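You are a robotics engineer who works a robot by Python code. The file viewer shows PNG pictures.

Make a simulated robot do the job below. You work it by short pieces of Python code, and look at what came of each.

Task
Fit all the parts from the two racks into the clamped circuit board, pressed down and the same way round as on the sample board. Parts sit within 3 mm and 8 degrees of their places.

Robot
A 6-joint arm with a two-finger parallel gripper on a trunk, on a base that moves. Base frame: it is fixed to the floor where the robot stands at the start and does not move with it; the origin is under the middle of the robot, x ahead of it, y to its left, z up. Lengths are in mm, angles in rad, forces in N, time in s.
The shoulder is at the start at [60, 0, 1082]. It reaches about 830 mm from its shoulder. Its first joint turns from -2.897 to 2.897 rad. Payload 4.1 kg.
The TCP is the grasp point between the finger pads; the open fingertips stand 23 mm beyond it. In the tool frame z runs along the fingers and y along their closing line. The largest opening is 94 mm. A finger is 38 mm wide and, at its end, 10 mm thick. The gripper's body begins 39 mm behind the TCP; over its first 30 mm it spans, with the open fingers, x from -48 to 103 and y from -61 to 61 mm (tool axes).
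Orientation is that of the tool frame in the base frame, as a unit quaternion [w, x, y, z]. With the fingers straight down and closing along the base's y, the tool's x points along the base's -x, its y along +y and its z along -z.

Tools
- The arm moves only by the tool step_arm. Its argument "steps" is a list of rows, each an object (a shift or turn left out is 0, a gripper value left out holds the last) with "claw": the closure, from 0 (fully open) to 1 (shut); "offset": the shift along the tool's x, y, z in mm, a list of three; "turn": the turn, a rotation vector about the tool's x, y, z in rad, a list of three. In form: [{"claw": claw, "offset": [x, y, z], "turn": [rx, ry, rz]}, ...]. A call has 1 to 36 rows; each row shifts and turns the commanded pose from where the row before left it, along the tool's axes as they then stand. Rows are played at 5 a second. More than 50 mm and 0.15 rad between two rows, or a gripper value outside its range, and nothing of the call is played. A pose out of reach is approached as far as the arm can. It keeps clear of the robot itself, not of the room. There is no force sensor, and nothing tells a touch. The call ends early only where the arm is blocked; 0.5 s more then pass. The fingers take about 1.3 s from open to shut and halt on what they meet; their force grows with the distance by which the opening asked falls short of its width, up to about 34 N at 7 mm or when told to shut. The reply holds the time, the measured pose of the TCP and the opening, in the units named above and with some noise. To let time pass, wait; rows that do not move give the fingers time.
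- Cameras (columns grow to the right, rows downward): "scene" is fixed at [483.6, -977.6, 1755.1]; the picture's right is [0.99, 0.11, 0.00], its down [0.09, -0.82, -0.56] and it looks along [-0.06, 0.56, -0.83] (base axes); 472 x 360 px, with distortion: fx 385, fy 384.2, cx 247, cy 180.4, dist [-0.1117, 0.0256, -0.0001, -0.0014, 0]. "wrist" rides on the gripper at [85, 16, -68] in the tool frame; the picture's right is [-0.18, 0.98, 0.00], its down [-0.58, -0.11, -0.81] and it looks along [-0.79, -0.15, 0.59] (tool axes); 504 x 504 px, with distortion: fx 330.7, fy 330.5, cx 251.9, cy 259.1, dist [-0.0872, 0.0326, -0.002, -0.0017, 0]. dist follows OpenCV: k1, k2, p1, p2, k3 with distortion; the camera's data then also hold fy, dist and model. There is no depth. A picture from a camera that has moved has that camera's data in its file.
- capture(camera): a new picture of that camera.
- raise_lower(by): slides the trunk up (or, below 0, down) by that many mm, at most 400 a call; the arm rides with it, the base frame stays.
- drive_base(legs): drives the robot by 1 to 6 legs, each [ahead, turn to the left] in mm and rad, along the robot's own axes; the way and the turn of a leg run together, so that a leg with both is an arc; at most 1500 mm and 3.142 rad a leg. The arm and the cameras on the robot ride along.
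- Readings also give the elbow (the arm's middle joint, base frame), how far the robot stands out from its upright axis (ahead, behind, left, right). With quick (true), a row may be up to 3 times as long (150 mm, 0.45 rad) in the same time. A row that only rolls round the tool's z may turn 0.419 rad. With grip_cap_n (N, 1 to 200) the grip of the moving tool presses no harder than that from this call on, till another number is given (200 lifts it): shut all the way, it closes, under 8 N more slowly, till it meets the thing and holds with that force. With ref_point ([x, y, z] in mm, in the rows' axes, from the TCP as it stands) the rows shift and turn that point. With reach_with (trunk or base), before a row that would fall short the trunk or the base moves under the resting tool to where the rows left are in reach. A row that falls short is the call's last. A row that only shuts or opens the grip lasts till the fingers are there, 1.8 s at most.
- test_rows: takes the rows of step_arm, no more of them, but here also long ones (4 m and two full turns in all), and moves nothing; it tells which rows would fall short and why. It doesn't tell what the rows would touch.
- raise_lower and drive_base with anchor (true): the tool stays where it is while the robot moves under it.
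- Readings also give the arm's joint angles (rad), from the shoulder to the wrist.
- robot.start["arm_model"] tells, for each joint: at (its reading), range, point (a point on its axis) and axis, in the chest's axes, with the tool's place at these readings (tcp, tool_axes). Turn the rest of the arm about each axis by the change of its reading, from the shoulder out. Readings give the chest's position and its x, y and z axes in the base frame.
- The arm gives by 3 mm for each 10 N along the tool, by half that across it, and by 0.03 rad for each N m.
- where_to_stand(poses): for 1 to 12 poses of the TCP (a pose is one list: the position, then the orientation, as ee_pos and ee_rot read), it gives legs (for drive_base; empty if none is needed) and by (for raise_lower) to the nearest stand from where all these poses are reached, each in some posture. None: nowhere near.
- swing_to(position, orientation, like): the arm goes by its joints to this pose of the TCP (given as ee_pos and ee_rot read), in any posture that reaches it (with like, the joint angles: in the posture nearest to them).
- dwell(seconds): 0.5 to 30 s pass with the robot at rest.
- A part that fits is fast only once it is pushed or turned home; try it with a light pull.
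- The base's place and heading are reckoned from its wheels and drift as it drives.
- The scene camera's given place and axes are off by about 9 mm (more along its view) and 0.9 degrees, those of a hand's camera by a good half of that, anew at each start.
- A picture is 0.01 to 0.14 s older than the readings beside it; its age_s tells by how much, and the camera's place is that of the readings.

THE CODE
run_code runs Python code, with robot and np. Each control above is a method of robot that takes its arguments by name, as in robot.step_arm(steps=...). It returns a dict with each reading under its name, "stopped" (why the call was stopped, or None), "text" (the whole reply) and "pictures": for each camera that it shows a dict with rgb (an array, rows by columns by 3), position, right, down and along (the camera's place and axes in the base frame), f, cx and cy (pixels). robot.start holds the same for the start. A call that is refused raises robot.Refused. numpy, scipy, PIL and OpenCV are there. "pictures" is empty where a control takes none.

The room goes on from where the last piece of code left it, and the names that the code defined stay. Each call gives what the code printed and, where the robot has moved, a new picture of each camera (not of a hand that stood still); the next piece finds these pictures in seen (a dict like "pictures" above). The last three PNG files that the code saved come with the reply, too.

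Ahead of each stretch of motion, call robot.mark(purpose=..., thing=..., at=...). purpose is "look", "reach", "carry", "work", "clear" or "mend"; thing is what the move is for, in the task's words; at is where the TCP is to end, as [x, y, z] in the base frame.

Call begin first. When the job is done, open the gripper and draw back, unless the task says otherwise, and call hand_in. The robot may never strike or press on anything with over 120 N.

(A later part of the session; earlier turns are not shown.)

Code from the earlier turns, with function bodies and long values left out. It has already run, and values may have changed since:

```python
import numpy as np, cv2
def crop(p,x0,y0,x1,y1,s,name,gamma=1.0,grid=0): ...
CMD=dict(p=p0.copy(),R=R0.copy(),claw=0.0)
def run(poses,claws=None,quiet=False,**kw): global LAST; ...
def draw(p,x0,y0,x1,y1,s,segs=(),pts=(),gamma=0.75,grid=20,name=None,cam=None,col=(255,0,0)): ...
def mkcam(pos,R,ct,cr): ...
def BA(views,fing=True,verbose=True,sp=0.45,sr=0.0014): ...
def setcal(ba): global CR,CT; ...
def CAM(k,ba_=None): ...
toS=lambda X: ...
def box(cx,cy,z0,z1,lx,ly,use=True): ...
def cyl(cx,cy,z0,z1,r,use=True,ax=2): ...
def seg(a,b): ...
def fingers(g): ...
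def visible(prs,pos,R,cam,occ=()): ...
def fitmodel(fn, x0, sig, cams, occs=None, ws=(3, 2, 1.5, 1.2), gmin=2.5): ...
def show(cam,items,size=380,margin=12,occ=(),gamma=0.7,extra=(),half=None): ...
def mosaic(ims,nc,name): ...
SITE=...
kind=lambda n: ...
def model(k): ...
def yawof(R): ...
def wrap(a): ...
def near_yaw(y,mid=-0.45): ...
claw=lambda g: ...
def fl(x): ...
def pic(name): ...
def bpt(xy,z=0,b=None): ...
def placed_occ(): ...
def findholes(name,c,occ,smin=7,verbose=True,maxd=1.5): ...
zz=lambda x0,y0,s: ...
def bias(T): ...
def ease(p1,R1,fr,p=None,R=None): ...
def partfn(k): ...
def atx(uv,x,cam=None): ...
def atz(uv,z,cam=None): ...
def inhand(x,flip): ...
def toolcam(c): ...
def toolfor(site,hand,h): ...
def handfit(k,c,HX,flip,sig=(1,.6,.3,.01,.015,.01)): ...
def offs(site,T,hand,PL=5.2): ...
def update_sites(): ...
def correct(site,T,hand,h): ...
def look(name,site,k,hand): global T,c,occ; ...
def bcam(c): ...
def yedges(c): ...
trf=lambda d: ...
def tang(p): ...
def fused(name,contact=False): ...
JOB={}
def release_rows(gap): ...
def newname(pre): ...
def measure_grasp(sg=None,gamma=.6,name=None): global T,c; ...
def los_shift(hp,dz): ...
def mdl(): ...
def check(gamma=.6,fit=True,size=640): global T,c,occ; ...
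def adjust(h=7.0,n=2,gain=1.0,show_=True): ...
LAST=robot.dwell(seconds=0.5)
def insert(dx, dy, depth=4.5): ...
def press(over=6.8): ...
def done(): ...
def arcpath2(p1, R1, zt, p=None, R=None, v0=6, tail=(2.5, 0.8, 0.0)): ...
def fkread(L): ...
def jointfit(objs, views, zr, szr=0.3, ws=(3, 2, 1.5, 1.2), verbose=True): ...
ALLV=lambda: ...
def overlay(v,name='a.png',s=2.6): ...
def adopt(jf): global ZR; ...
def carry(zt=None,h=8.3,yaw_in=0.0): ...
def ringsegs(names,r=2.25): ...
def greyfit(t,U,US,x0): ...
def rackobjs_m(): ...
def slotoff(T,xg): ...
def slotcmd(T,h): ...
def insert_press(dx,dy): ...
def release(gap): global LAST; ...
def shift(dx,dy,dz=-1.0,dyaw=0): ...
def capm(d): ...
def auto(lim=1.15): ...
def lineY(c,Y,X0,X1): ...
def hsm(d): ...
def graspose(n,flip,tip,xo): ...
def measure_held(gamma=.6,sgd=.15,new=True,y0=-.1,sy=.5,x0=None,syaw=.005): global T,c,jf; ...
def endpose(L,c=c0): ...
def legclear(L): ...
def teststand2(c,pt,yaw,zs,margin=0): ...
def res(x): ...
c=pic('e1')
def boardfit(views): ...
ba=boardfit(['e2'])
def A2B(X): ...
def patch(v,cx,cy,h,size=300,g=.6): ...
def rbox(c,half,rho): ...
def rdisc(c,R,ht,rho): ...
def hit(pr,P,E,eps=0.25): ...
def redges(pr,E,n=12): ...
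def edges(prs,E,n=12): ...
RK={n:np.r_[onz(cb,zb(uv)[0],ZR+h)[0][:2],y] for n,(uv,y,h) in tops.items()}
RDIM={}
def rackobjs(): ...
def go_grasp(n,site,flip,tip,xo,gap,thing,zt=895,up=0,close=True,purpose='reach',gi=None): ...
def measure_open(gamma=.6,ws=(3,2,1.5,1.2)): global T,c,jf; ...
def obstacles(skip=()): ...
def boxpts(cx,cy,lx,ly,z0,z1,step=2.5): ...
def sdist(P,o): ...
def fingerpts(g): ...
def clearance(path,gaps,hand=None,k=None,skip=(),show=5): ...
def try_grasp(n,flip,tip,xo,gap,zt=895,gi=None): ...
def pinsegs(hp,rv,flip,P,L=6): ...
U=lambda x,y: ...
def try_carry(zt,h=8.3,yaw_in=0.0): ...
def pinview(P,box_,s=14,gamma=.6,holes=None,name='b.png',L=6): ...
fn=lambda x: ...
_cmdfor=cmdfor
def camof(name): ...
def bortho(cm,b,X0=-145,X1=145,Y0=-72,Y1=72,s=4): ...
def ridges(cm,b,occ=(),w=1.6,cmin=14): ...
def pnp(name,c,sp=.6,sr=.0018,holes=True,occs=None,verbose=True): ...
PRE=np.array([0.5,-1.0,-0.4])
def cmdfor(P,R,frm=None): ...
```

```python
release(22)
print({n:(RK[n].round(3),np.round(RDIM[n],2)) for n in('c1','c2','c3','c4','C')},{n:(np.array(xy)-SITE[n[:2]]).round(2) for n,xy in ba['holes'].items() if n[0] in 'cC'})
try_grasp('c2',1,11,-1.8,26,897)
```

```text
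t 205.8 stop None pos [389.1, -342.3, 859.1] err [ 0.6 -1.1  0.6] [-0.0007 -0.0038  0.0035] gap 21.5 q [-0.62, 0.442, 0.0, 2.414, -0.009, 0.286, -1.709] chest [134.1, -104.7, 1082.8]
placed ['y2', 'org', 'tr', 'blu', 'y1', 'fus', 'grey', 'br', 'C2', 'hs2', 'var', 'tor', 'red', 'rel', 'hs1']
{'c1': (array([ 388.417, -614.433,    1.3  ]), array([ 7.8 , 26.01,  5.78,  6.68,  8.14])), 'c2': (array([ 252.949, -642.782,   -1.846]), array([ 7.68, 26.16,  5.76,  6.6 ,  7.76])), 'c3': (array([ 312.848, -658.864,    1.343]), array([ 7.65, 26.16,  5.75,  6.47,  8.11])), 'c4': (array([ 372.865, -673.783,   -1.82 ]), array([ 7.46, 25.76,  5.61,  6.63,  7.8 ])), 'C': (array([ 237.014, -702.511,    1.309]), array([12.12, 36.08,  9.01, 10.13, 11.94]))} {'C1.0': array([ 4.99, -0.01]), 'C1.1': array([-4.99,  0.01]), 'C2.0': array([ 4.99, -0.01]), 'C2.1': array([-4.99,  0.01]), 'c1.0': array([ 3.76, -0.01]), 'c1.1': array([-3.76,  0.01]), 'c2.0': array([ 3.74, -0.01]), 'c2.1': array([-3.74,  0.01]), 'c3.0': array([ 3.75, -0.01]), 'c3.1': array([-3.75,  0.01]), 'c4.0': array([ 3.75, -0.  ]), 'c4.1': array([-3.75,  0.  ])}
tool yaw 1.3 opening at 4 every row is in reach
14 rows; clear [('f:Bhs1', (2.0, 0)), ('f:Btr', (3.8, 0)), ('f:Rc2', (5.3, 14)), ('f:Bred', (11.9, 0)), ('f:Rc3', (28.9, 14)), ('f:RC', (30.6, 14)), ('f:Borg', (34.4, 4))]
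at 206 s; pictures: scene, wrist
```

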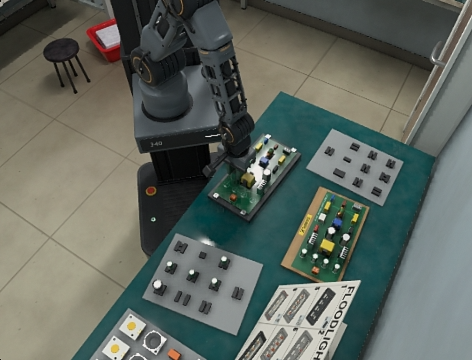

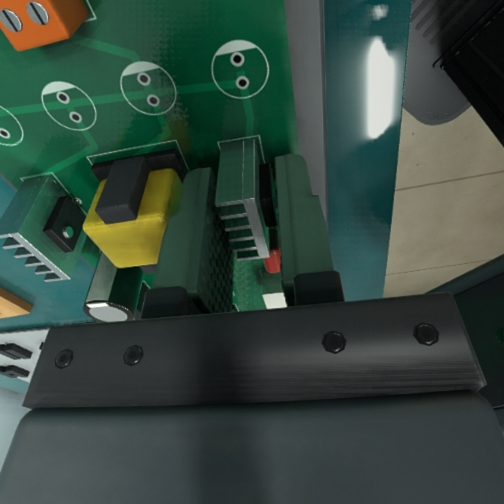

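```python
RK['c2'][2]=-1.825
go_grasp('c2','c2',1,11,-1.8,26,'small green capacitor',zt=900,close=False)
measure_open(gamma=.6)
```

```text
15 rows, opening set at 4
t 209.1 stop None pos [252.2, -643.3, 846.5] err [ 0.   0.3 -0.6] [-0.0034 -0.0049 -0.0016] gap 26.3 q [0.099, 0.829, 0.0, 1.646, 0.0, 0.663, -2.688] chest [134.0, -104.7, 1082.9]
g74_c2 tool-cmd [0.2 0.  0.5] [-4.6 -5.5  0.3]
ZR 812.77 tool-cmd [ 0.43 -1.09  0.77] read corr [ 0.23 -1.11  0.28] ['C', 'c4', 'c3', 'c2', 'c1', 'RC', 'Rc1', 'Rc2', 'Rc3', 'Rc4', 'Rrel', 'Rhs']
in tool [-2.09  0.33 35.08] [-3.9 -4.1  8.6] dims [ 7.7 26.1  5.8  6.4  7.7] vs rails [0.12 0.07]
at 209 s; pictures: scene, wrist, a.png
```

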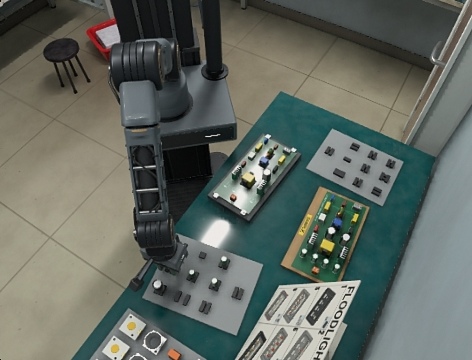

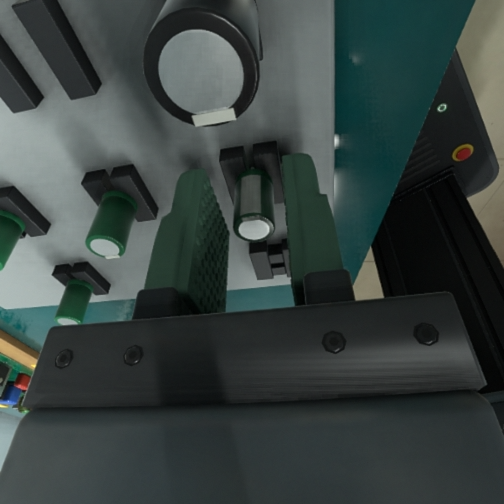

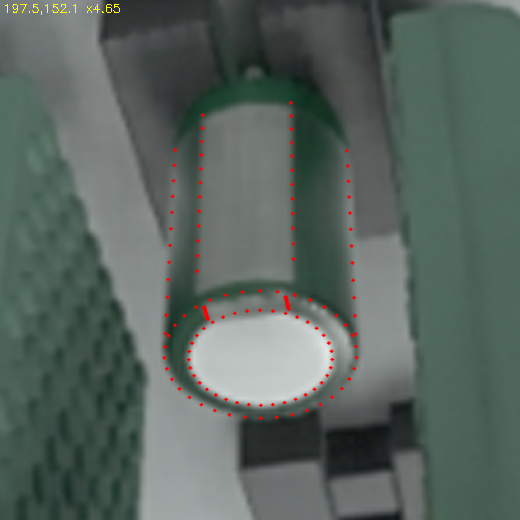

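```python
run([(CMD['p'],CMD['R'])],[1.0])
measure_held(gamma=.6,sgd=.1,syaw=.03)
b=try_carry(872+35)
tcm=toolcam(c)
draw(tcm,220,150,285,200,14,segs=pinsegs(JOB['hp'],JOB['rv'],1,[(3.75,0)]),gamma=.55,name='b.png',grid=10);
```

```text
t 210.1 stop None pos [252.2, -643.4, 846.5] err [ 0.   0.2 -0.6] [-0.0034 -0.0049 -0.0016] gap 14.2 q [0.099, 0.827, 0.0, 1.646, 0.0, 0.663, -2.688] chest [134.1, -104.8, 1082.9]
h75_c2 tool-cmd [ 0.2 -0.   0.5] [-4.7 -5.5  0.3]
ZR 812.75 tool-cmd [ 0.44 -0.95  0.71] read corr [ 0.24 -0.92  0.22] ['C', 'c4', 'c3', 'c1', 'RC', 'Rc1', 'Rc2', 'Rc3', 'Rc4', 'Rrel', 'Rhs'] gap 14.2
before closing [-2.04  0.33 35.04] [-3.5 -4.8  9.2]
held [-2.23 -0.05 35.04] [ 0.2 -4.7 14.2] dims [ 7.77 26.18  5.77  6.37  7.64] [0.15 0.09] 0.43
every row is in reach
15 rows; clear [('f:Borg', (2.2, 15)), ('f:Btr', (4.2, 15)), ('f:Bhs1', (8.0, 15)), ('p:Btr', (15.9, 15)), ('p:Borg', (16.6, 11.25)), ('f:clamp', (22.2, 15)), ('p:Bhs1', (22.8, 11)), ('f:RC', (29.5, 1.5))]
at 210 s; pictures: scene, wrist, a.png, b.png
```

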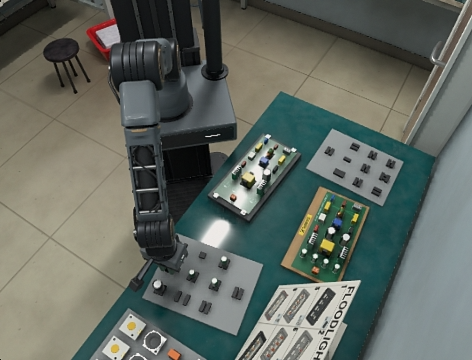

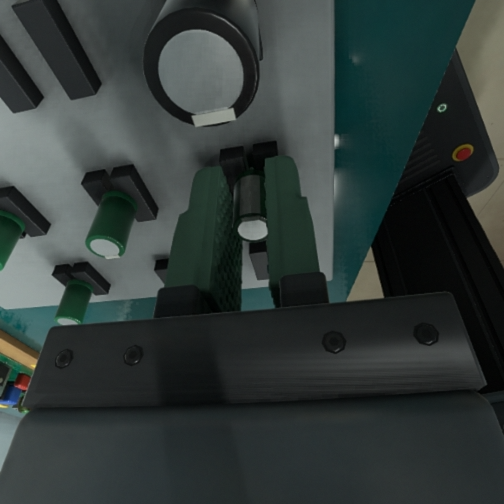

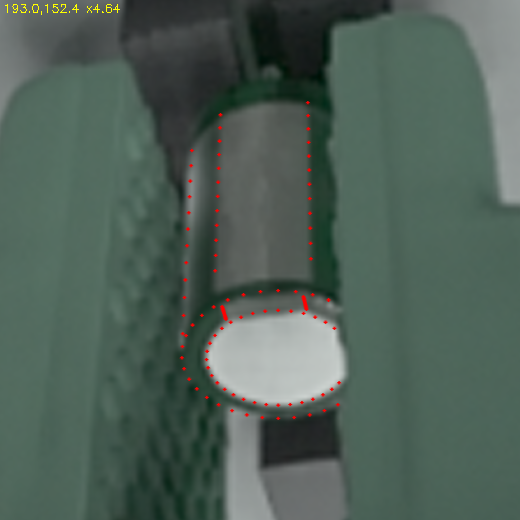

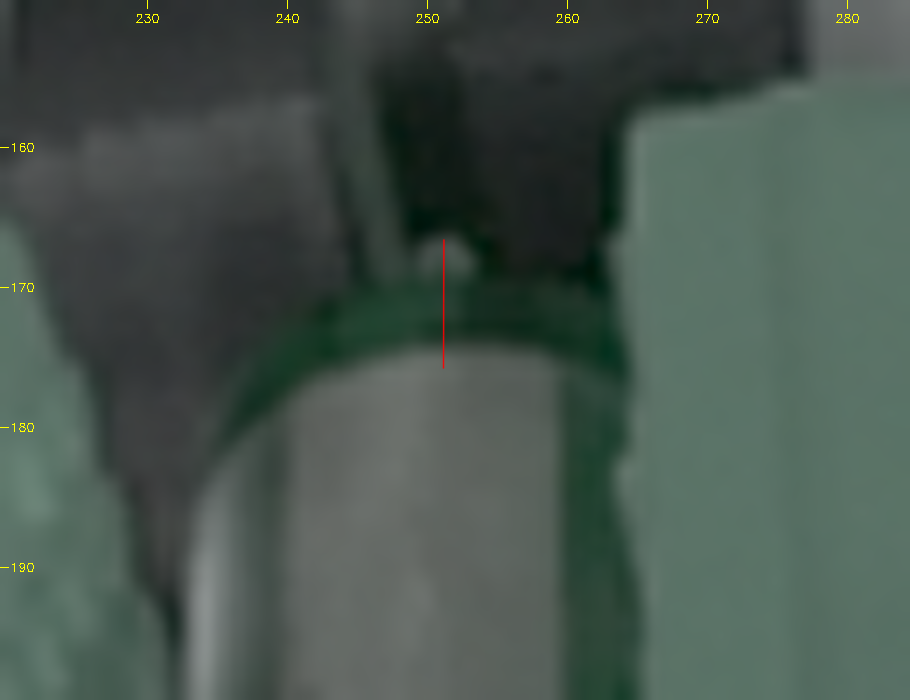

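```python
JOB['hp']=los_shift(JOB['hp'],-0.2); print(JOB['hp'])
PRE=np.array([0.2,-0.9,-0.6])
carry(zt=872+35,yaw_in=0.011)
pinview([(3.75,0)],(220,140,285,195),s=14,name='b.png')
```

```text
[-2.0563196  -0.02041104 34.84125079]
14 rows
t 213.3 stop None pos [392.1, -394.6, 869.0] err [ 2.4 -0.6  2.3] [ 0.0021 -0.001   0.0041] gap 14.2 q [-0.497, 0.471, 0.0, 2.292, -0.017, 0.382, -1.838] chest [134.1, -104.8, 1082.9]
p76_c2 tool-cmd [ 1.5 -0.   2.7] [ 0.9 -0.1  4.5]
hand fit - assumed [ 0.18  0.03 -0.  ] [ 1.5  0.  -0.1] [0.13 0.07] 0.4
pnp holes 3 lines 106 9 [-0.93  0.27 -1.76] [-0.2  1.1 -0.9] median res mm 0.047 sd [0.06 0.04 0.08]
c2 origin off [-0.62  0.34  8.96] tips off [-0.6   0.31  2.96] rot mrad [-4.3 -2.7  5.6]
bias [0.54 0.24 0.97] [0.8 1.1 3.6]
at 213 s; pictures: scene, wrist, a.png, b.png
```

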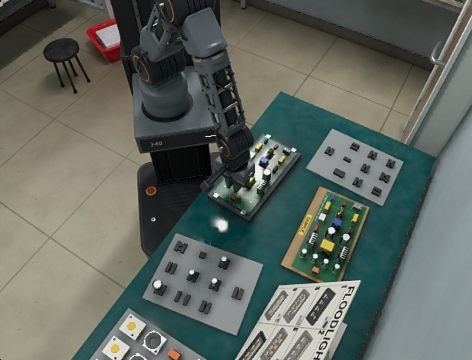

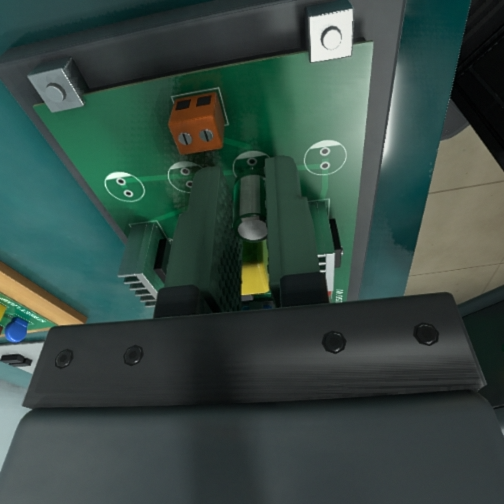

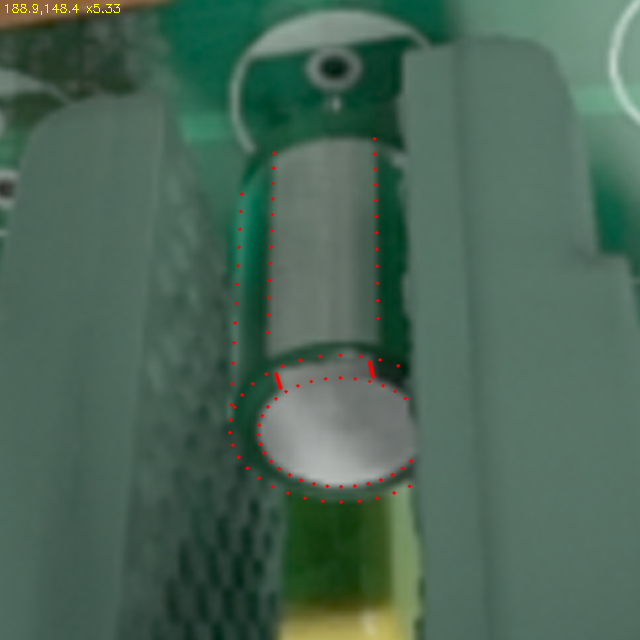

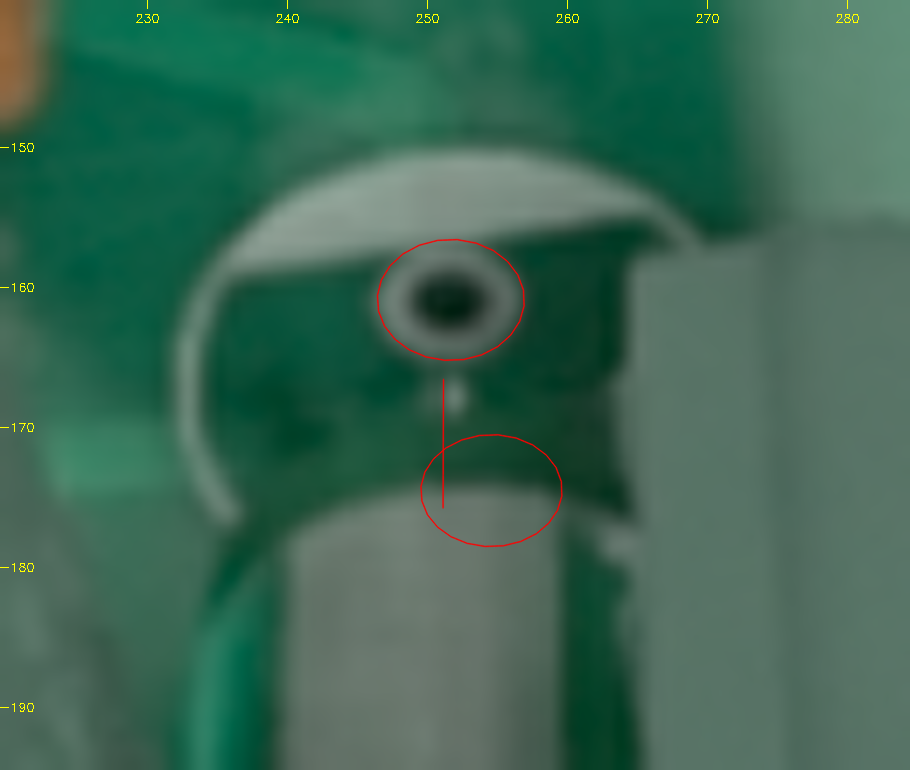

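```python
auto()
```

```text
t 214.6 stop None pos [390.0, -395.3, 862.6] err [ 0.7 -1.   3.4] [ 0.0021 -0.001   0.0041] gap 14.2 q [-0.496, 0.487, 0.0, 2.288, -0.017, 0.368, -1.836] chest [133.9, -104.6, 1082.9]
p77_c2 tool-cmd [ 0.6 -0.8  3.5] [ 1.4 -0.1  3.9]
hand fit - assumed [ 0.15  0.05 -0.  ] [ 0.9 -0.4 -0.6] [0.13 0.07] 0.39
pnp holes 4 lines 98 9 [-0.02  0.98 -0.14] [-0.7  0.6 -1.2] median res mm 0.048 sd [0.06 0.04 0.08]
c2 origin off [-0.13  0.15  3.9 ] tips off [-0.12  0.12 -2.1 ] rot mrad [-3.8 -2.4  4.8]
bias [0.55 0.18 3.37] [0.7 0.5 2.8]
t 215.3 stop None pos [390.3, -393.9, 857.1] err [1.  0.4 6.4] [ 0.0004 -0.0021  0.0041] gap 14.2 q [-0.496, 0.503, 0.0, 2.286, -0.017, 0.356, -1.838] chest [134.4, -103.8, 1081.5]
p78_c2 tool-cmd [1.  0.  7.1] [ 0.1 -1.7  4. ]
hand fit - assumed [0.14 0.07 0.  ] [ 0.6 -0.5 -0.9] [0.13 0.07] 0.41
pnp holes 4 lines 97 8 [-0.54  0.17  0.72] [-0.2  0.9 -1.4] median res mm 0.047 sd [0.06 0.03 0.07]
c2 origin off [-0.13  0.13 -0.14] tips off [-0.12  0.11 -6.14] rot mrad [-2.3 -2.6  4.6]
bias [0.49 0.22 7.86] [-0.1 -0.8  2.6]
at 215 s; pictures: scene, wrist, a.png
```

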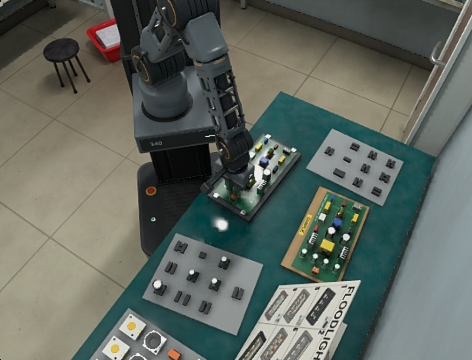

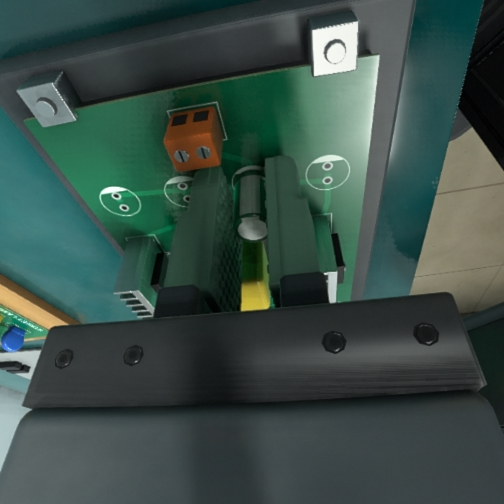

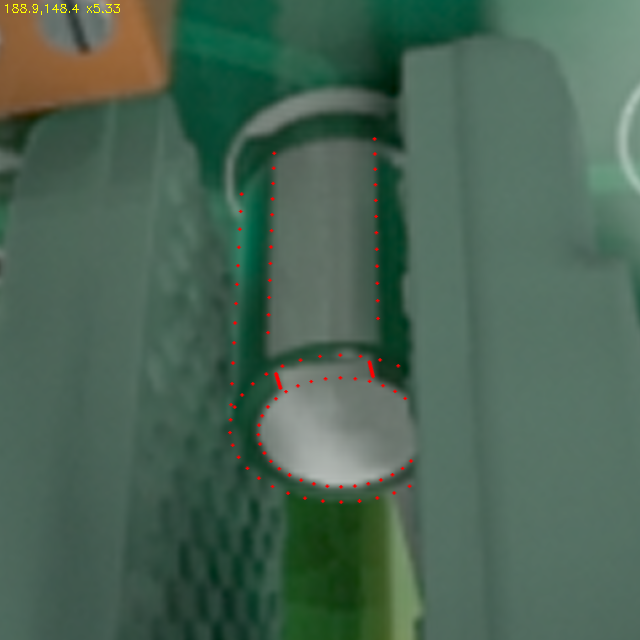

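```python
release(25)
RK['c4'][2]=-1.825
try_grasp('c4',1,11,-1.8,25,897)
```

```text
t 216.2 stop None pos [389.3, -393.5, 856.4] err [ 0.   0.8 -0.3] [0.0028 0.0017 0.0041] gap 25.3 q [-0.496, 0.503, 0.0, 2.286, -0.017, 0.354, -1.838] chest [135.6, -106.0, 1082.0]
placed ['y2', 'org', 'tr', 'blu', 'y1', 'fus', 'grey', 'br', 'C2', 'hs2', 'var', 'tor', 'red', 'rel', 'hs1', 'c2']
tool yaw 1.32 opening at 4 every row is in reach
13 rows; clear [('f:Borg', (2.0, 0)), ('f:Btr', (4.2, 0)), ('f:Bc2', (4.5, 1)), ('f:Rc4', (4.8, 13)), ('f:Bhs1', (8.5, 0.5)), ('f:clamp', (20.4, 0)), ('f:Rc3', (29.3, 13))]
at 216 s; pictures: scene, wrist
```

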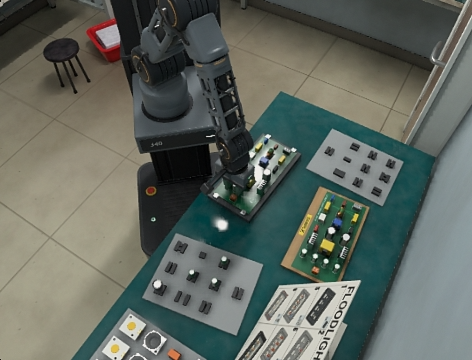

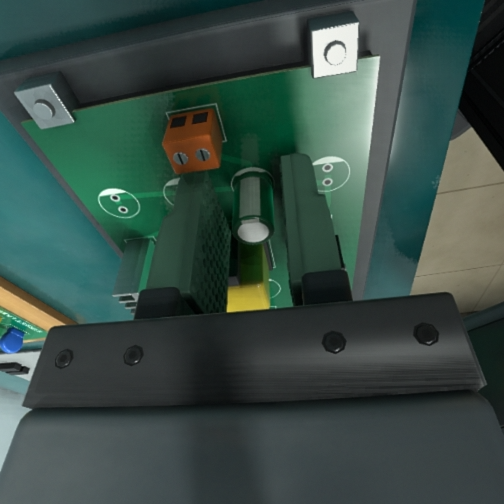

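```python
go_grasp('c4','c3',1,11,-1.8,25,'small green capacitor',zt=895,close=False)
measure_open(gamma=.6)
```

```text
13 rows, opening set at 4
t 219.1 stop None pos [372.9, -676.6, 848.0] err [ 1.1 -1.9  1. ] [-0.0006 -0.0052 -0.0044] gap 25.3 q [-0.103, 0.995, 0.0, 1.3, -0.002, 0.843, -2.478] chest [135.6, -106.1, 1082.1]
g79_c4 tool-cmd [ 1.6 -1.1  1. ] [-2.2 -3.7 -3.9]
ZR 812.71 tool-cmd [ 1.32 -0.55  1.5 ] read corr [-0.3   0.53  0.51] ['c4', 'c3', 'c1', 'Rvar', 'Rred', 'Rc1', 'Rc3', 'Rc4', 'Rrel', 'Rhs']
in tool [-1.03  0.79 35.84] [-1. -3.  9.] dims [ 7.8 26.1  5.8  6.4  7.7] vs rails [-0.02  0.  ]
at 219 s; pictures: scene, wrist, a.png
```

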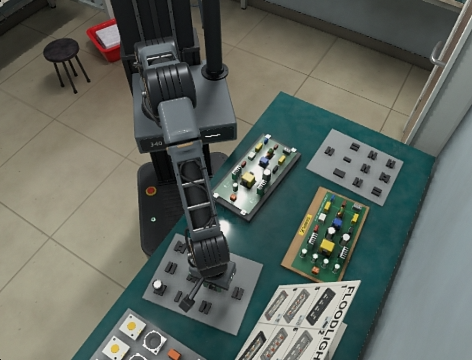

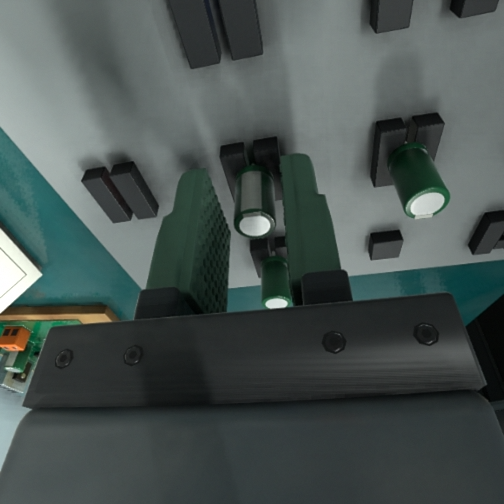

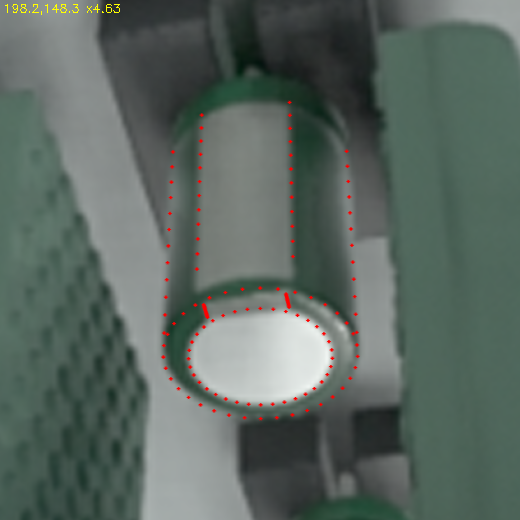

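```python
run([(CMD['p'],CMD['R'])],[1.0])
measure_held(gamma=.6,sgd=.1,syaw=.03)
PRE=np.array([0.8,-1.1,-0.8])
b=try_carry(872+35.8)
tcm=toolcam(c)
draw(tcm,220,150,285,200,14,segs=pinsegs(JOB['hp'],JOB['rv'],1,[(3.75,0)]),gamma=.55,name='b.png',grid=10);
```

```text
t 220.1 stop None pos [373.0, -676.6, 847.9] err [ 1.2 -1.9  0.9] [-0.0006 -0.0052 -0.0044] gap 14.4 q [-0.103, 0.995, 0.0, 1.3, -0.002, 0.843, -2.478] chest [135.6, -106.1, 1082.2]
h80_c4 tool-cmd [ 1.7 -1.1  0.9] [-2.2 -3.6 -3.9]
ZR 812.67 tool-cmd [ 1.35 -0.57  1.27] read corr [-0.32  0.5   0.37] ['c3', 'c1', 'Rvar', 'Rred', 'Rc1', 'Rc3', 'Rc4', 'Rrel', 'Rhs'] gap 14.4
before closing [-1.03  0.77 35.65] [-0.5 -3.   9.4]
held [-0.99 -0.04 35.65] [ 0.2 -3.   9.9] dims [ 7.85 26.07  5.81  6.4   7.64] [0.15 0.09] 0.42
every row is in reach
14 rows; clear [('f:Btr', (3.1, 14)), ('f:Borg', (3.3, 13.75)), ('f:Bc2', (4.2, 10.75)), ('f:Bhs2', (9.1, 14)), ('p:Bc2', (14.4, 10)), ('p:Btr', (14.6, 14)), ('p:Borg', (16.6, 10.5)), ('f:clamp', (23.6, 14))]
at 220 s; pictures: scene, wrist, a.png, b.png
```

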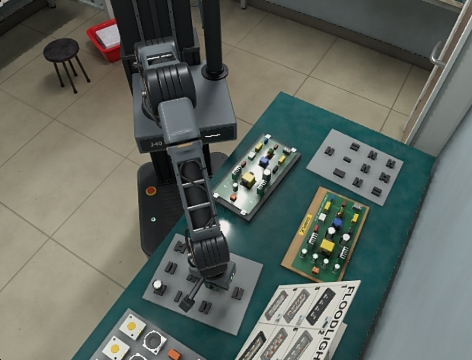

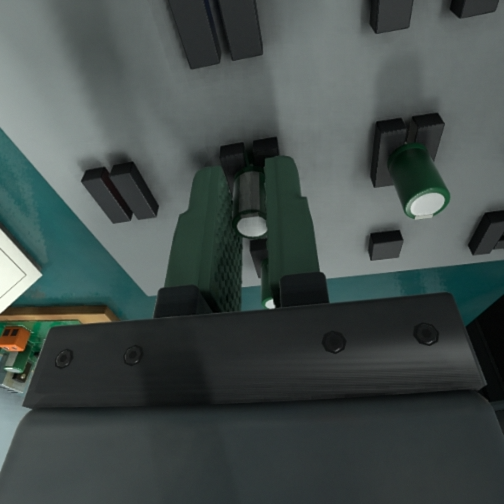

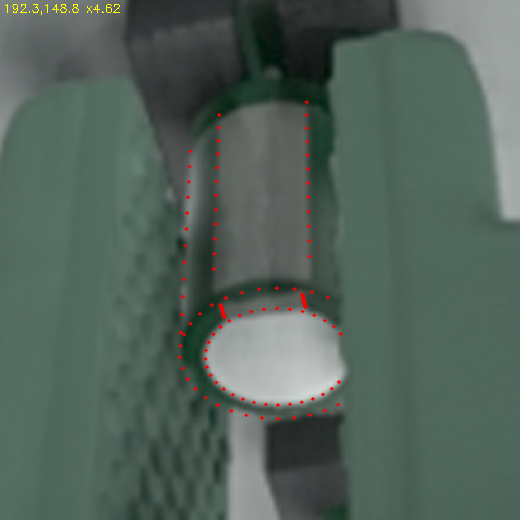

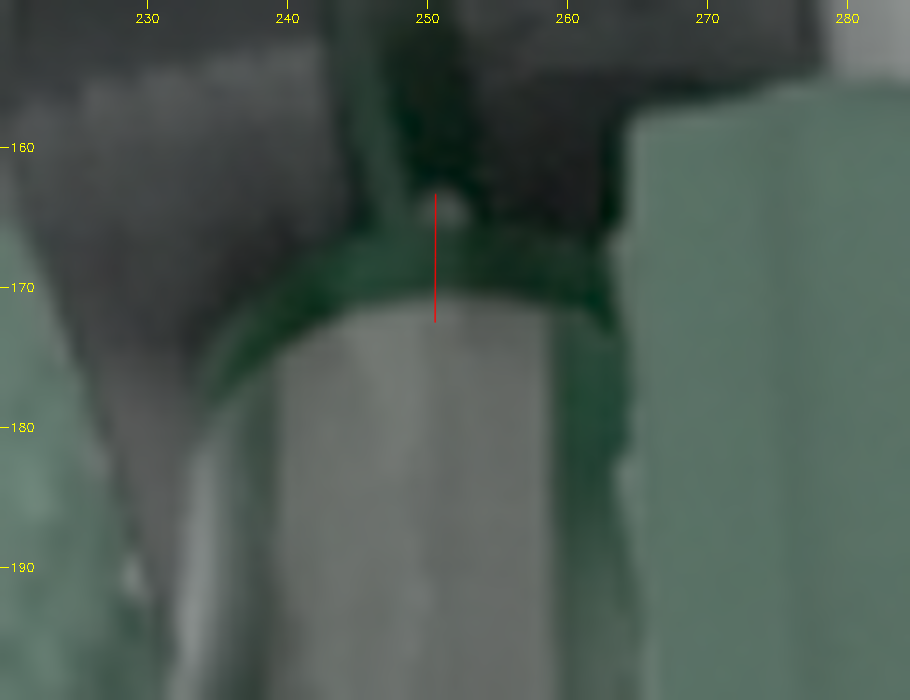

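```python
JOB['hp']=los_shift(JOB['hp'],-0.3); print(JOB['hp'])
carry(zt=872+35.6,yaw_in=0.009)
pinview([(3.75,0)],(220,140,285,195),s=14,name='b.png')
```

```text
[-0.73334542  0.00443711 35.34737419]
13 rows
t 223.0 stop None pos [418.6, -408.4, 868.8] err [ 2.7 -0.7  1.8] [-0.0046 -0.0033  0.0061] gap 14.4 q [-0.52, 0.517, 0.0, 2.19, -0.017, 0.433, -1.815] chest [135.7, -106.1, 1082.1]
p81_c4 tool-cmd [ 1.8 -0.8  1.7] [-4.2 -2.2  5.9]
hand fit - assumed [0.17 0.03 0.  ] [ 0.7  0.5 -0.8] [0.13 0.07] 0.38
pnp holes 3 lines 70 9 [-1.19  0.57 -0.57] [ 0.8  0.7 -0.8] median res mm 0.049 sd [0.07 0.04 0.08]
c3 origin off [0.44 0.42 8.97] tips off [0.47 0.42 2.97] rot mrad [ 0.  -5.   7.2]
bias [ 0.58 -0.28  1.17] [-3.4 -1.6  5.2]
at 223 s; pictures: scene, wrist, a.png, b.png
```

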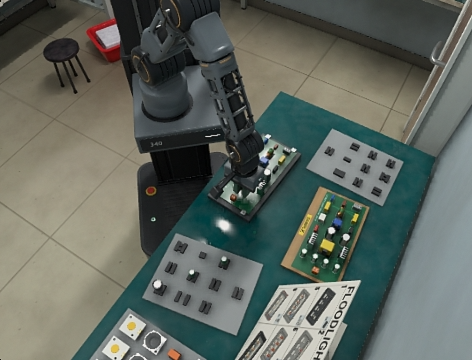

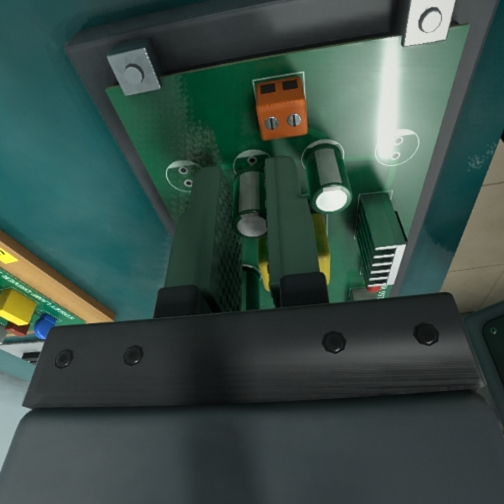

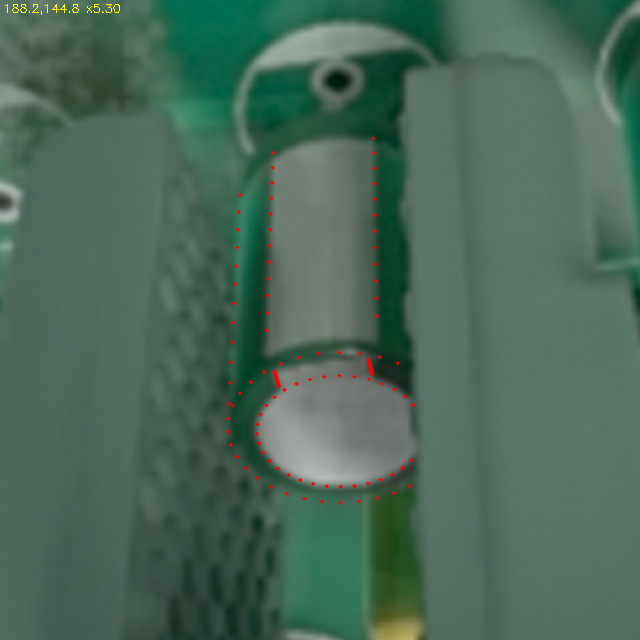

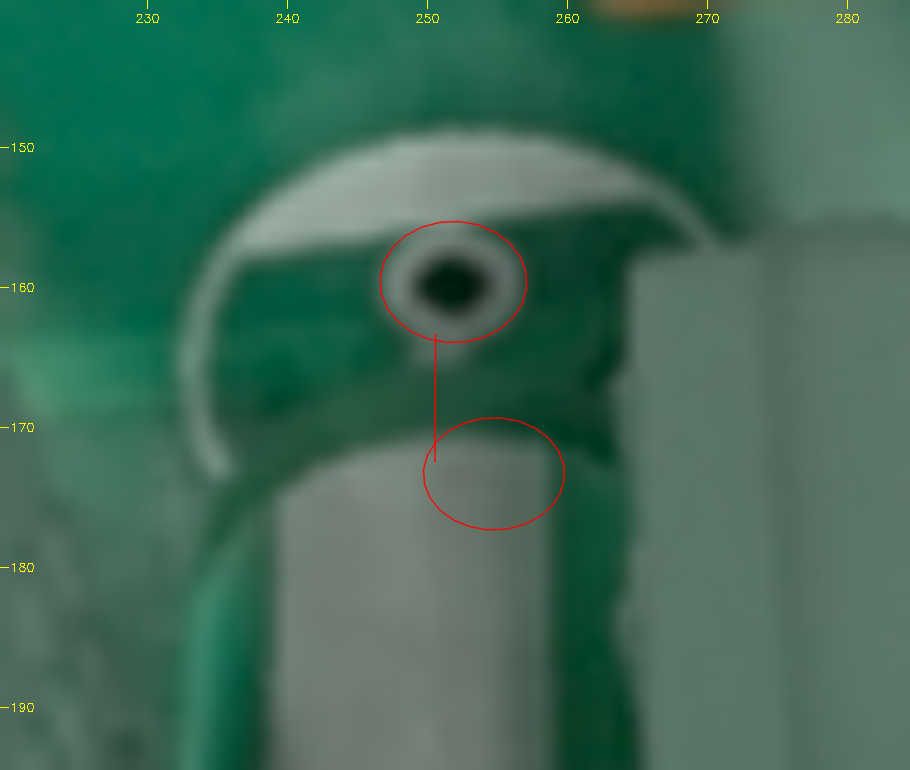

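```python
auto()
```

```text
t 224.3 stop None pos [416.6, -408.6, 864.4] err [ 0.8 -1.3  4.9] [-0.0046 -0.0033  0.0061] gap 14.4 q [-0.52, 0.532, 0.0, 2.189, -0.017, 0.419, -1.812] chest [135.4, -105.9, 1082.2]
p82_c4 tool-cmd [ 0.8 -1.   4.4] [-4.7 -3.2  5.4]
hand fit - assumed [0.17 0.03 0.  ] [ 0.9  0.4 -0.9] [0.13 0.07] 0.36
pnp holes 3 lines 67 8 [-0.33  0.63 -0.78] [ 0.8  1.1 -2. ] median res mm 0.049 sd [0.06 0.04 0.07]
c3 origin off [0.25 0.12 3.91] tips off [ 0.28  0.12 -2.09] rot mrad [ 0.7 -5.2  5.4]
bias [ 0.5  -0.37  3.59] [-3.9 -2.1  3.4]
t 225.0 stop None pos [417.3, -407.6, 858.7] err [ 1.5 -0.3  7.5] [-0.0063 -0.0043  0.0062] gap 14.4 q [-0.52, 0.546, 0.0, 2.185, -0.017, 0.408, -1.812] chest [135.0, -104.7, 1081.7]
p83_c4 tool-cmd [ 1.4 -0.3  7.5] [-4.7 -3.1  4. ]
hand fit - assumed [0.16 0.04 0.  ] [ 0.8  0.7 -0.9] [0.13 0.07] 0.36
pnp holes 3 lines 64 6 [-0.86 -0.01  0.48] [-0.   0.1 -0.9] median res mm 0.047 sd [0.07 0.04 0.07]
c3 origin off [ 0.2   0.13 -0.03] tips off [ 0.23  0.15 -6.03] rot mrad [ 1.9 -5.5  5.1]
bias [ 0.51 -0.3   7.97] [-4.8 -3.   3.2]
at 225 s; pictures: scene, wrist, a.png
```

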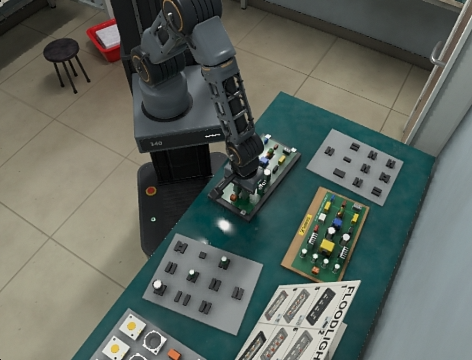

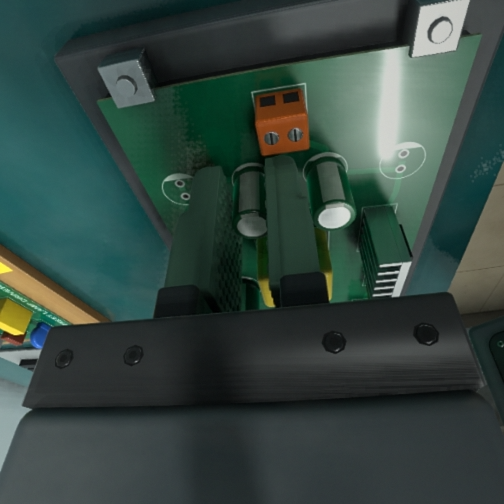

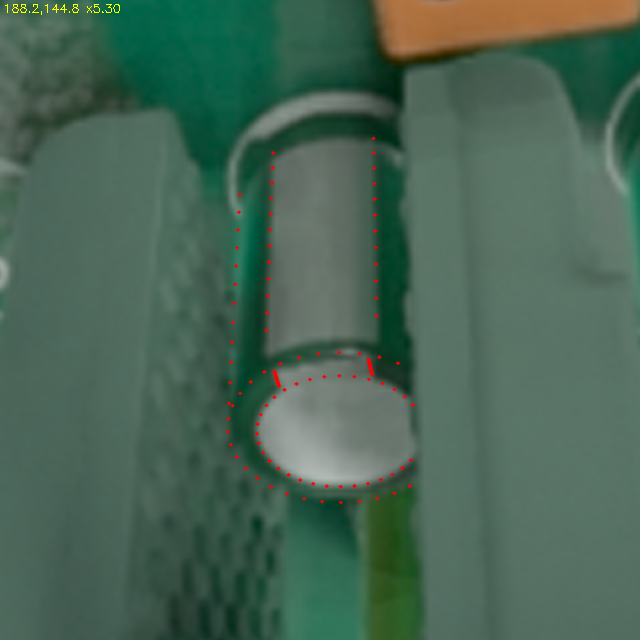

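```python
release(19.5)
print(RK['C'])
RK['C'][2]=1.316
try_grasp('C',0,19,-1,36,900)
```

```text
t 225.9 stop None pos [417.5, -407.6, 858.6] err [ 1.7 -0.3  1.3] [-0.0046 -0.0033  0.0061] gap 19.3 q [-0.522, 0.543, 0.0, 2.187, -0.017, 0.408, -1.812] chest [135.2, -105.0, 1080.8]
placed ['y2', 'org', 'tr', 'blu', 'y1', 'fus', 'grey', 'br', 'C2', 'hs2', 'var', 'tor', 'red', 'rel', 'hs1', 'c2', 'c3']
[ 237.10798542 -702.54010314    1.32034291]
tool yaw 1.32 opening at 4 every row is in reach
15 rows; clear [('f:Bc3', (1.7, 0)), ('f:Bc2', (2.2, 1)), ('f:Btr', (2.6, 0)), ('f:Borg', (3.7, 0)), ('f:RC', (5.8, 11.75)), ('f:Bhs2', (7.5, 0)), ('f:clamp', (23.6, 0))]
at 226 s; pictures: scene, wrist
```

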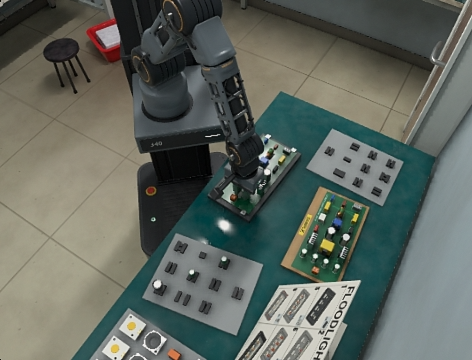

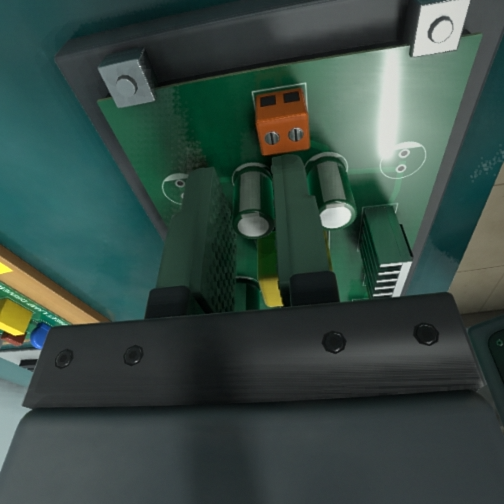

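```python
go_grasp('C','C1',0,19,-1,36,'large black capacitor',zt=900,close=False)
measure_open(gamma=.55)
```

```text
15 rows, opening set at 4
t 229.2 stop None pos [238.4, -704.3, 855.5] err [ 1.9 -1.8  0.5] [-0.0006 -0.0052  0.0046] gap 36.5 q [0.148, 0.949, 0.0, 1.365, 0.0, 0.826, -2.737] chest [135.2, -105.0, 1080.8]
g84_C tool-cmd [ 1.9 -1.4  0.7] [-0.9 -4.9  4. ]
ZR 812.66 tool-cmd [ 0.95 -1.12  1.08] read corr [-0.99  0.28  0.33] ['C', 'Rvar', 'RC', 'Rred', 'Rc1', 'Rc2', 'Rc4', 'Rrel', 'Rhs']
in tool [-1.17  0.65 43.38] [-1.5 -2.2  5.3] dims [12.  36.1  9.  10.1 11.9] vs rails [-0.12  0.01]
at 229 s; pictures: scene, wrist, a.png
```

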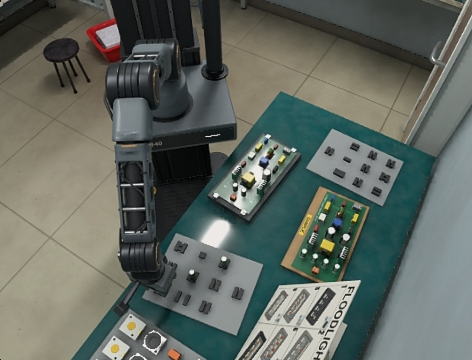

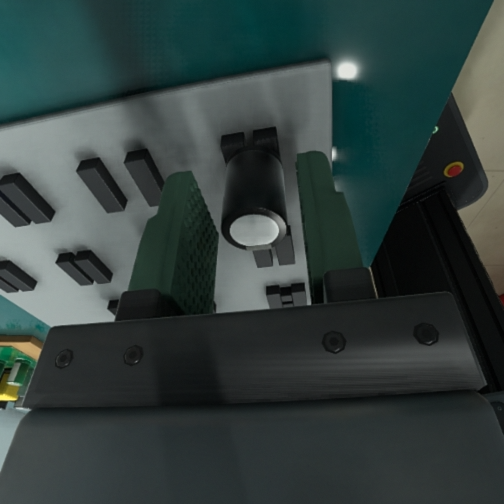

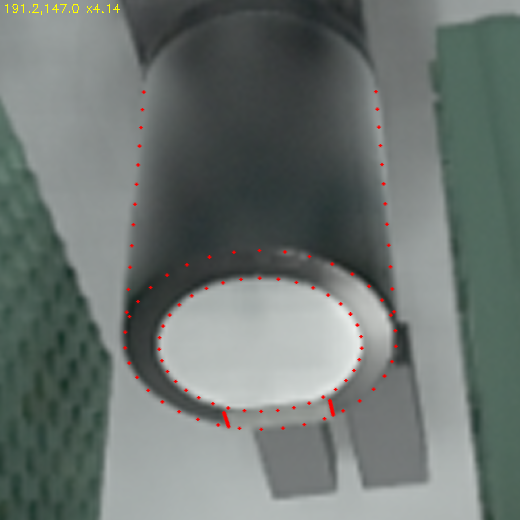

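```python
run([(CMD['p'],CMD['R'])],[1.0])
measure_held(gamma=.55,sgd=.1,syaw=.02)
PRE=np.array([0.3,-0.7,-0.5])
b=try_carry(878+43.3)
```

```text
t 230.2 stop None pos [238.4, -704.3, 855.4] err [ 1.9 -1.8  0.4] [-0.0006 -0.0052  0.0046] gap 23.4 q [0.148, 0.951, 0.0, 1.365, 0.0, 0.826, -2.735] chest [135.2, -105.0, 1080.9]
h85_C tool-cmd [ 1.9 -1.4  0.6] [-0.9 -4.8  3.9]
ZR 812.69 tool-cmd [ 1.13 -1.1   0.86] read corr [-0.81  0.3   0.22] ['Rvar', 'RC', 'Rred', 'Rc1', 'Rc2', 'Rc3', 'Rc4', 'Rrel', 'Rhs'] gap 23.4
before closing [-0.88  0.64 43.14] [-1.1 -2.  -1.6]
held [-0.91  0.04 43.15] [-1.4 -2.1  9.4] dims [11.95 36.15  9.02  9.97 11.94] [0.15 0.11] 0.44
every row is in reach
32 rows; clear [('f:Btr', (5.1, 32)), ('f:Bblu', (5.7, 32)), ('f:BC2', (6.6, 32)), ('p:Btr', (9.6, 26.5)), ('f:Bhs1', (10.8, 32)), ('f:Brel', (12.2, 32)), ('p:Bblu', (13.1, 32)), ('f:Bred', (14.0, 32))]
at 230 s; pictures: scene, wrist, a.png
```

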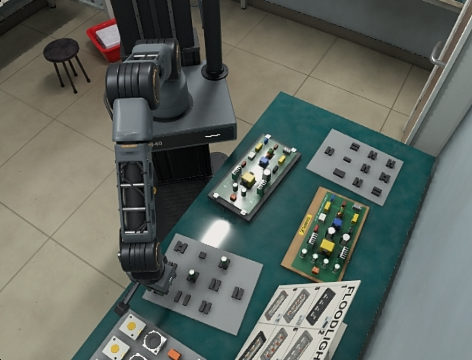

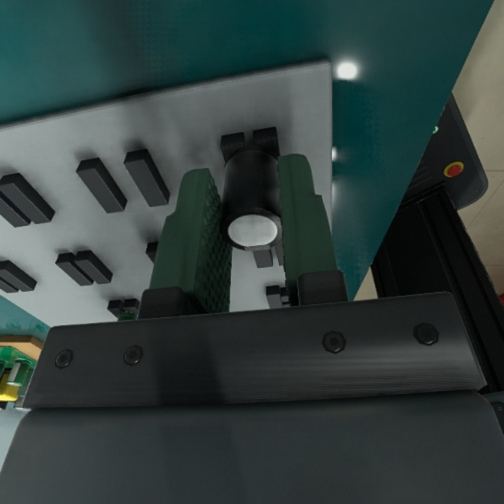

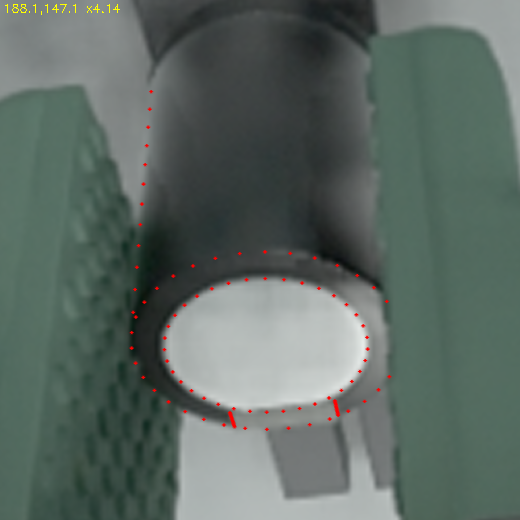

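```python
JOB['hp']=los_shift(JOB['hp'],-0.2); print(JOB['hp'])
carry(zt=878+43.3,yaw_in=0.006)
pinview([(-5,0),(5,0)],(200,115,305,195),s=9,name='b.png')
```

```text
[-0.75505954  0.067004   42.94513108]
31 rows
t 236.6 stop None pos [441.7, -325.0, 876.2] err [ 0.4 -1.2  1.3] [ 0.0027 -0.0009  0.003 ] gap 0.1 q [-0.757, 0.442, 0.0, 2.295, 0.0, 0.407, 1.552] chest [135.3, -105.0, 1080.9]
p86_C tool-cmd [ 0.5 -0.2  2.5] [ 1.8 -0.7  4.4]
hand fit - assumed [-0.02  0.12 -0.  ] [0. 0. 0.] [1.   0.43] 0.13
pnp holes 0 lines 151 14 [ 0.85  0.44 -0.67] [-0.6 -0.  -0.2] median res mm 0.006 sd [0.04 0.03 0.08]
C1 origin off [-1.11  1.31  9.89] tips off [-1.1   1.29  3.89] rot mrad [-3.  -1.4  6.2]
bias [1.36 0.24 1.79] [ 1.2 -0.7  4.2]
at 237 s; pictures: scene, wrist, a.png, b.png
```

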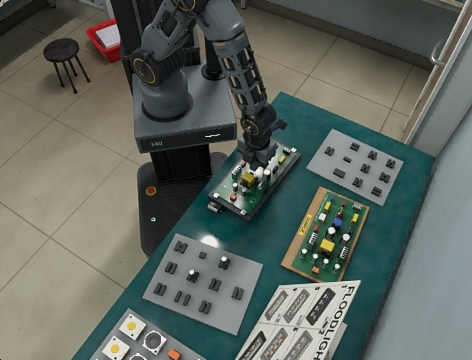

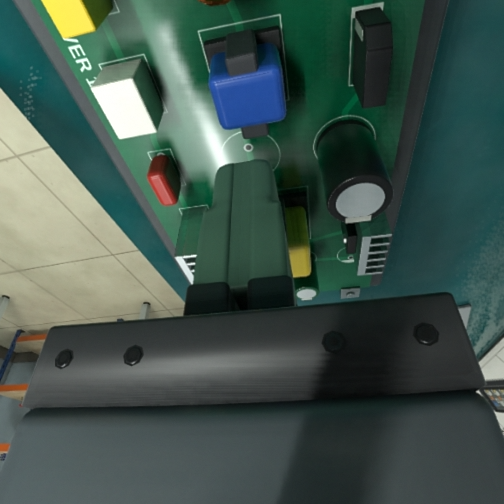

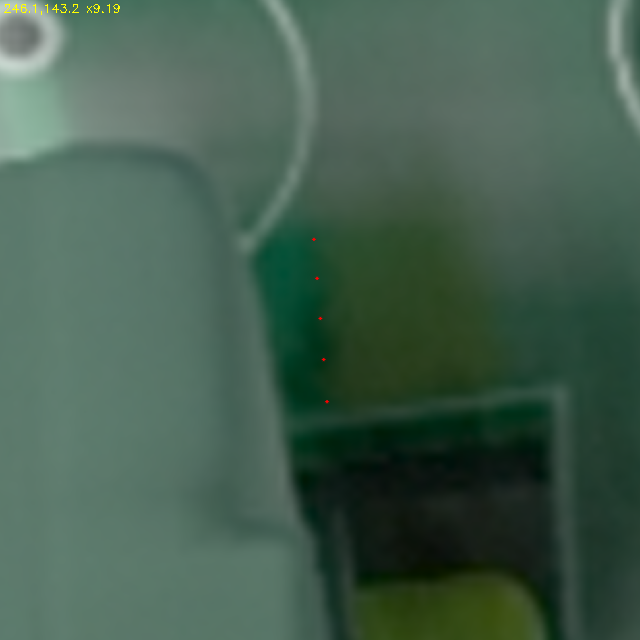

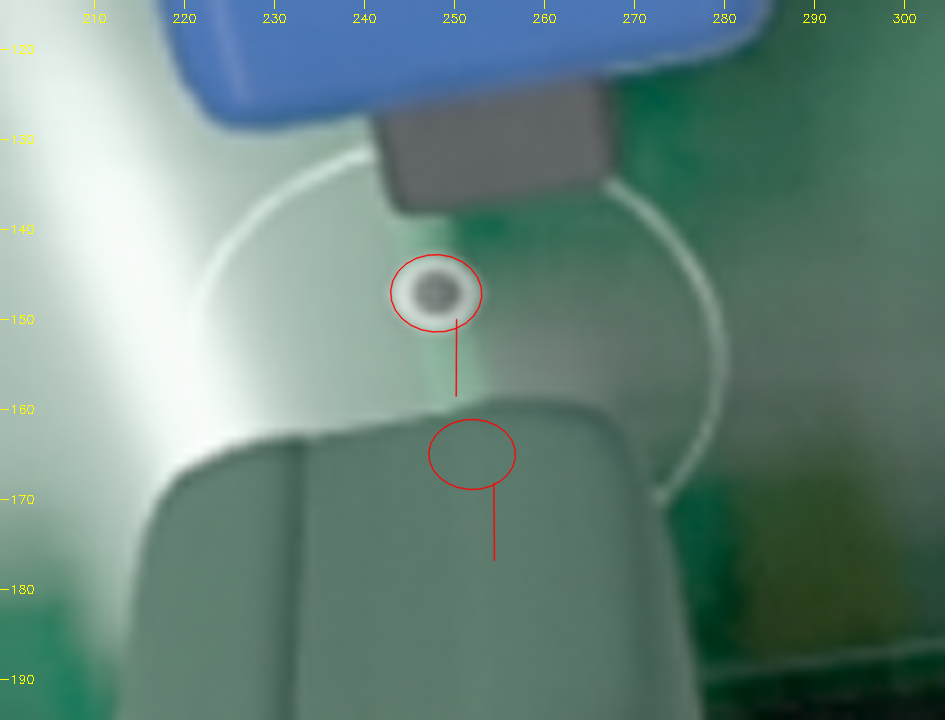

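```python
A=[robot.capture(camera='scene')['pictures']['scene'] for _ in range(6)]
S_l=dict(A[0]); S_l['rgb']=np.mean([a['rgb'].astype(np.float32) for a in A],0)
crop(S_l,130,125,310,345,5,'a.png',.75,20)
crop(S_l,190,160,270,230,12,'b.png',.7,10)
print(LAST['text'])
```

```text
t: 236.6
ee_pos: [441.7, -325.0, 876.2]
ee_rot: [-0.002, 0.858, 0.513, 0.0]
finger_gap: 0.1
joint angles: [-0.757, 0.442, 0.0, 2.295, 0.0, 0.407, 1.552]
elbow: [298.7, -245.1, 1349.5]
joints allow a turn about the tool's z of: [1.396, -4.538]
trunk travel left (down, up): [-512.0, 78.0]
robot x, y, heading: [135.1, -105.0, -1.265]
stands out: [358.0, 256.0, 331.0, 268.0]
chest position: [135.3, -105.0, 1080.9]
chest axes: [[0.2993, -0.9542, -0.0001], [0.9542, 0.2993, -0.0002], [0.0002, 0.0, 1.0]]
at 237 s; pictures: a.png, b.png
```

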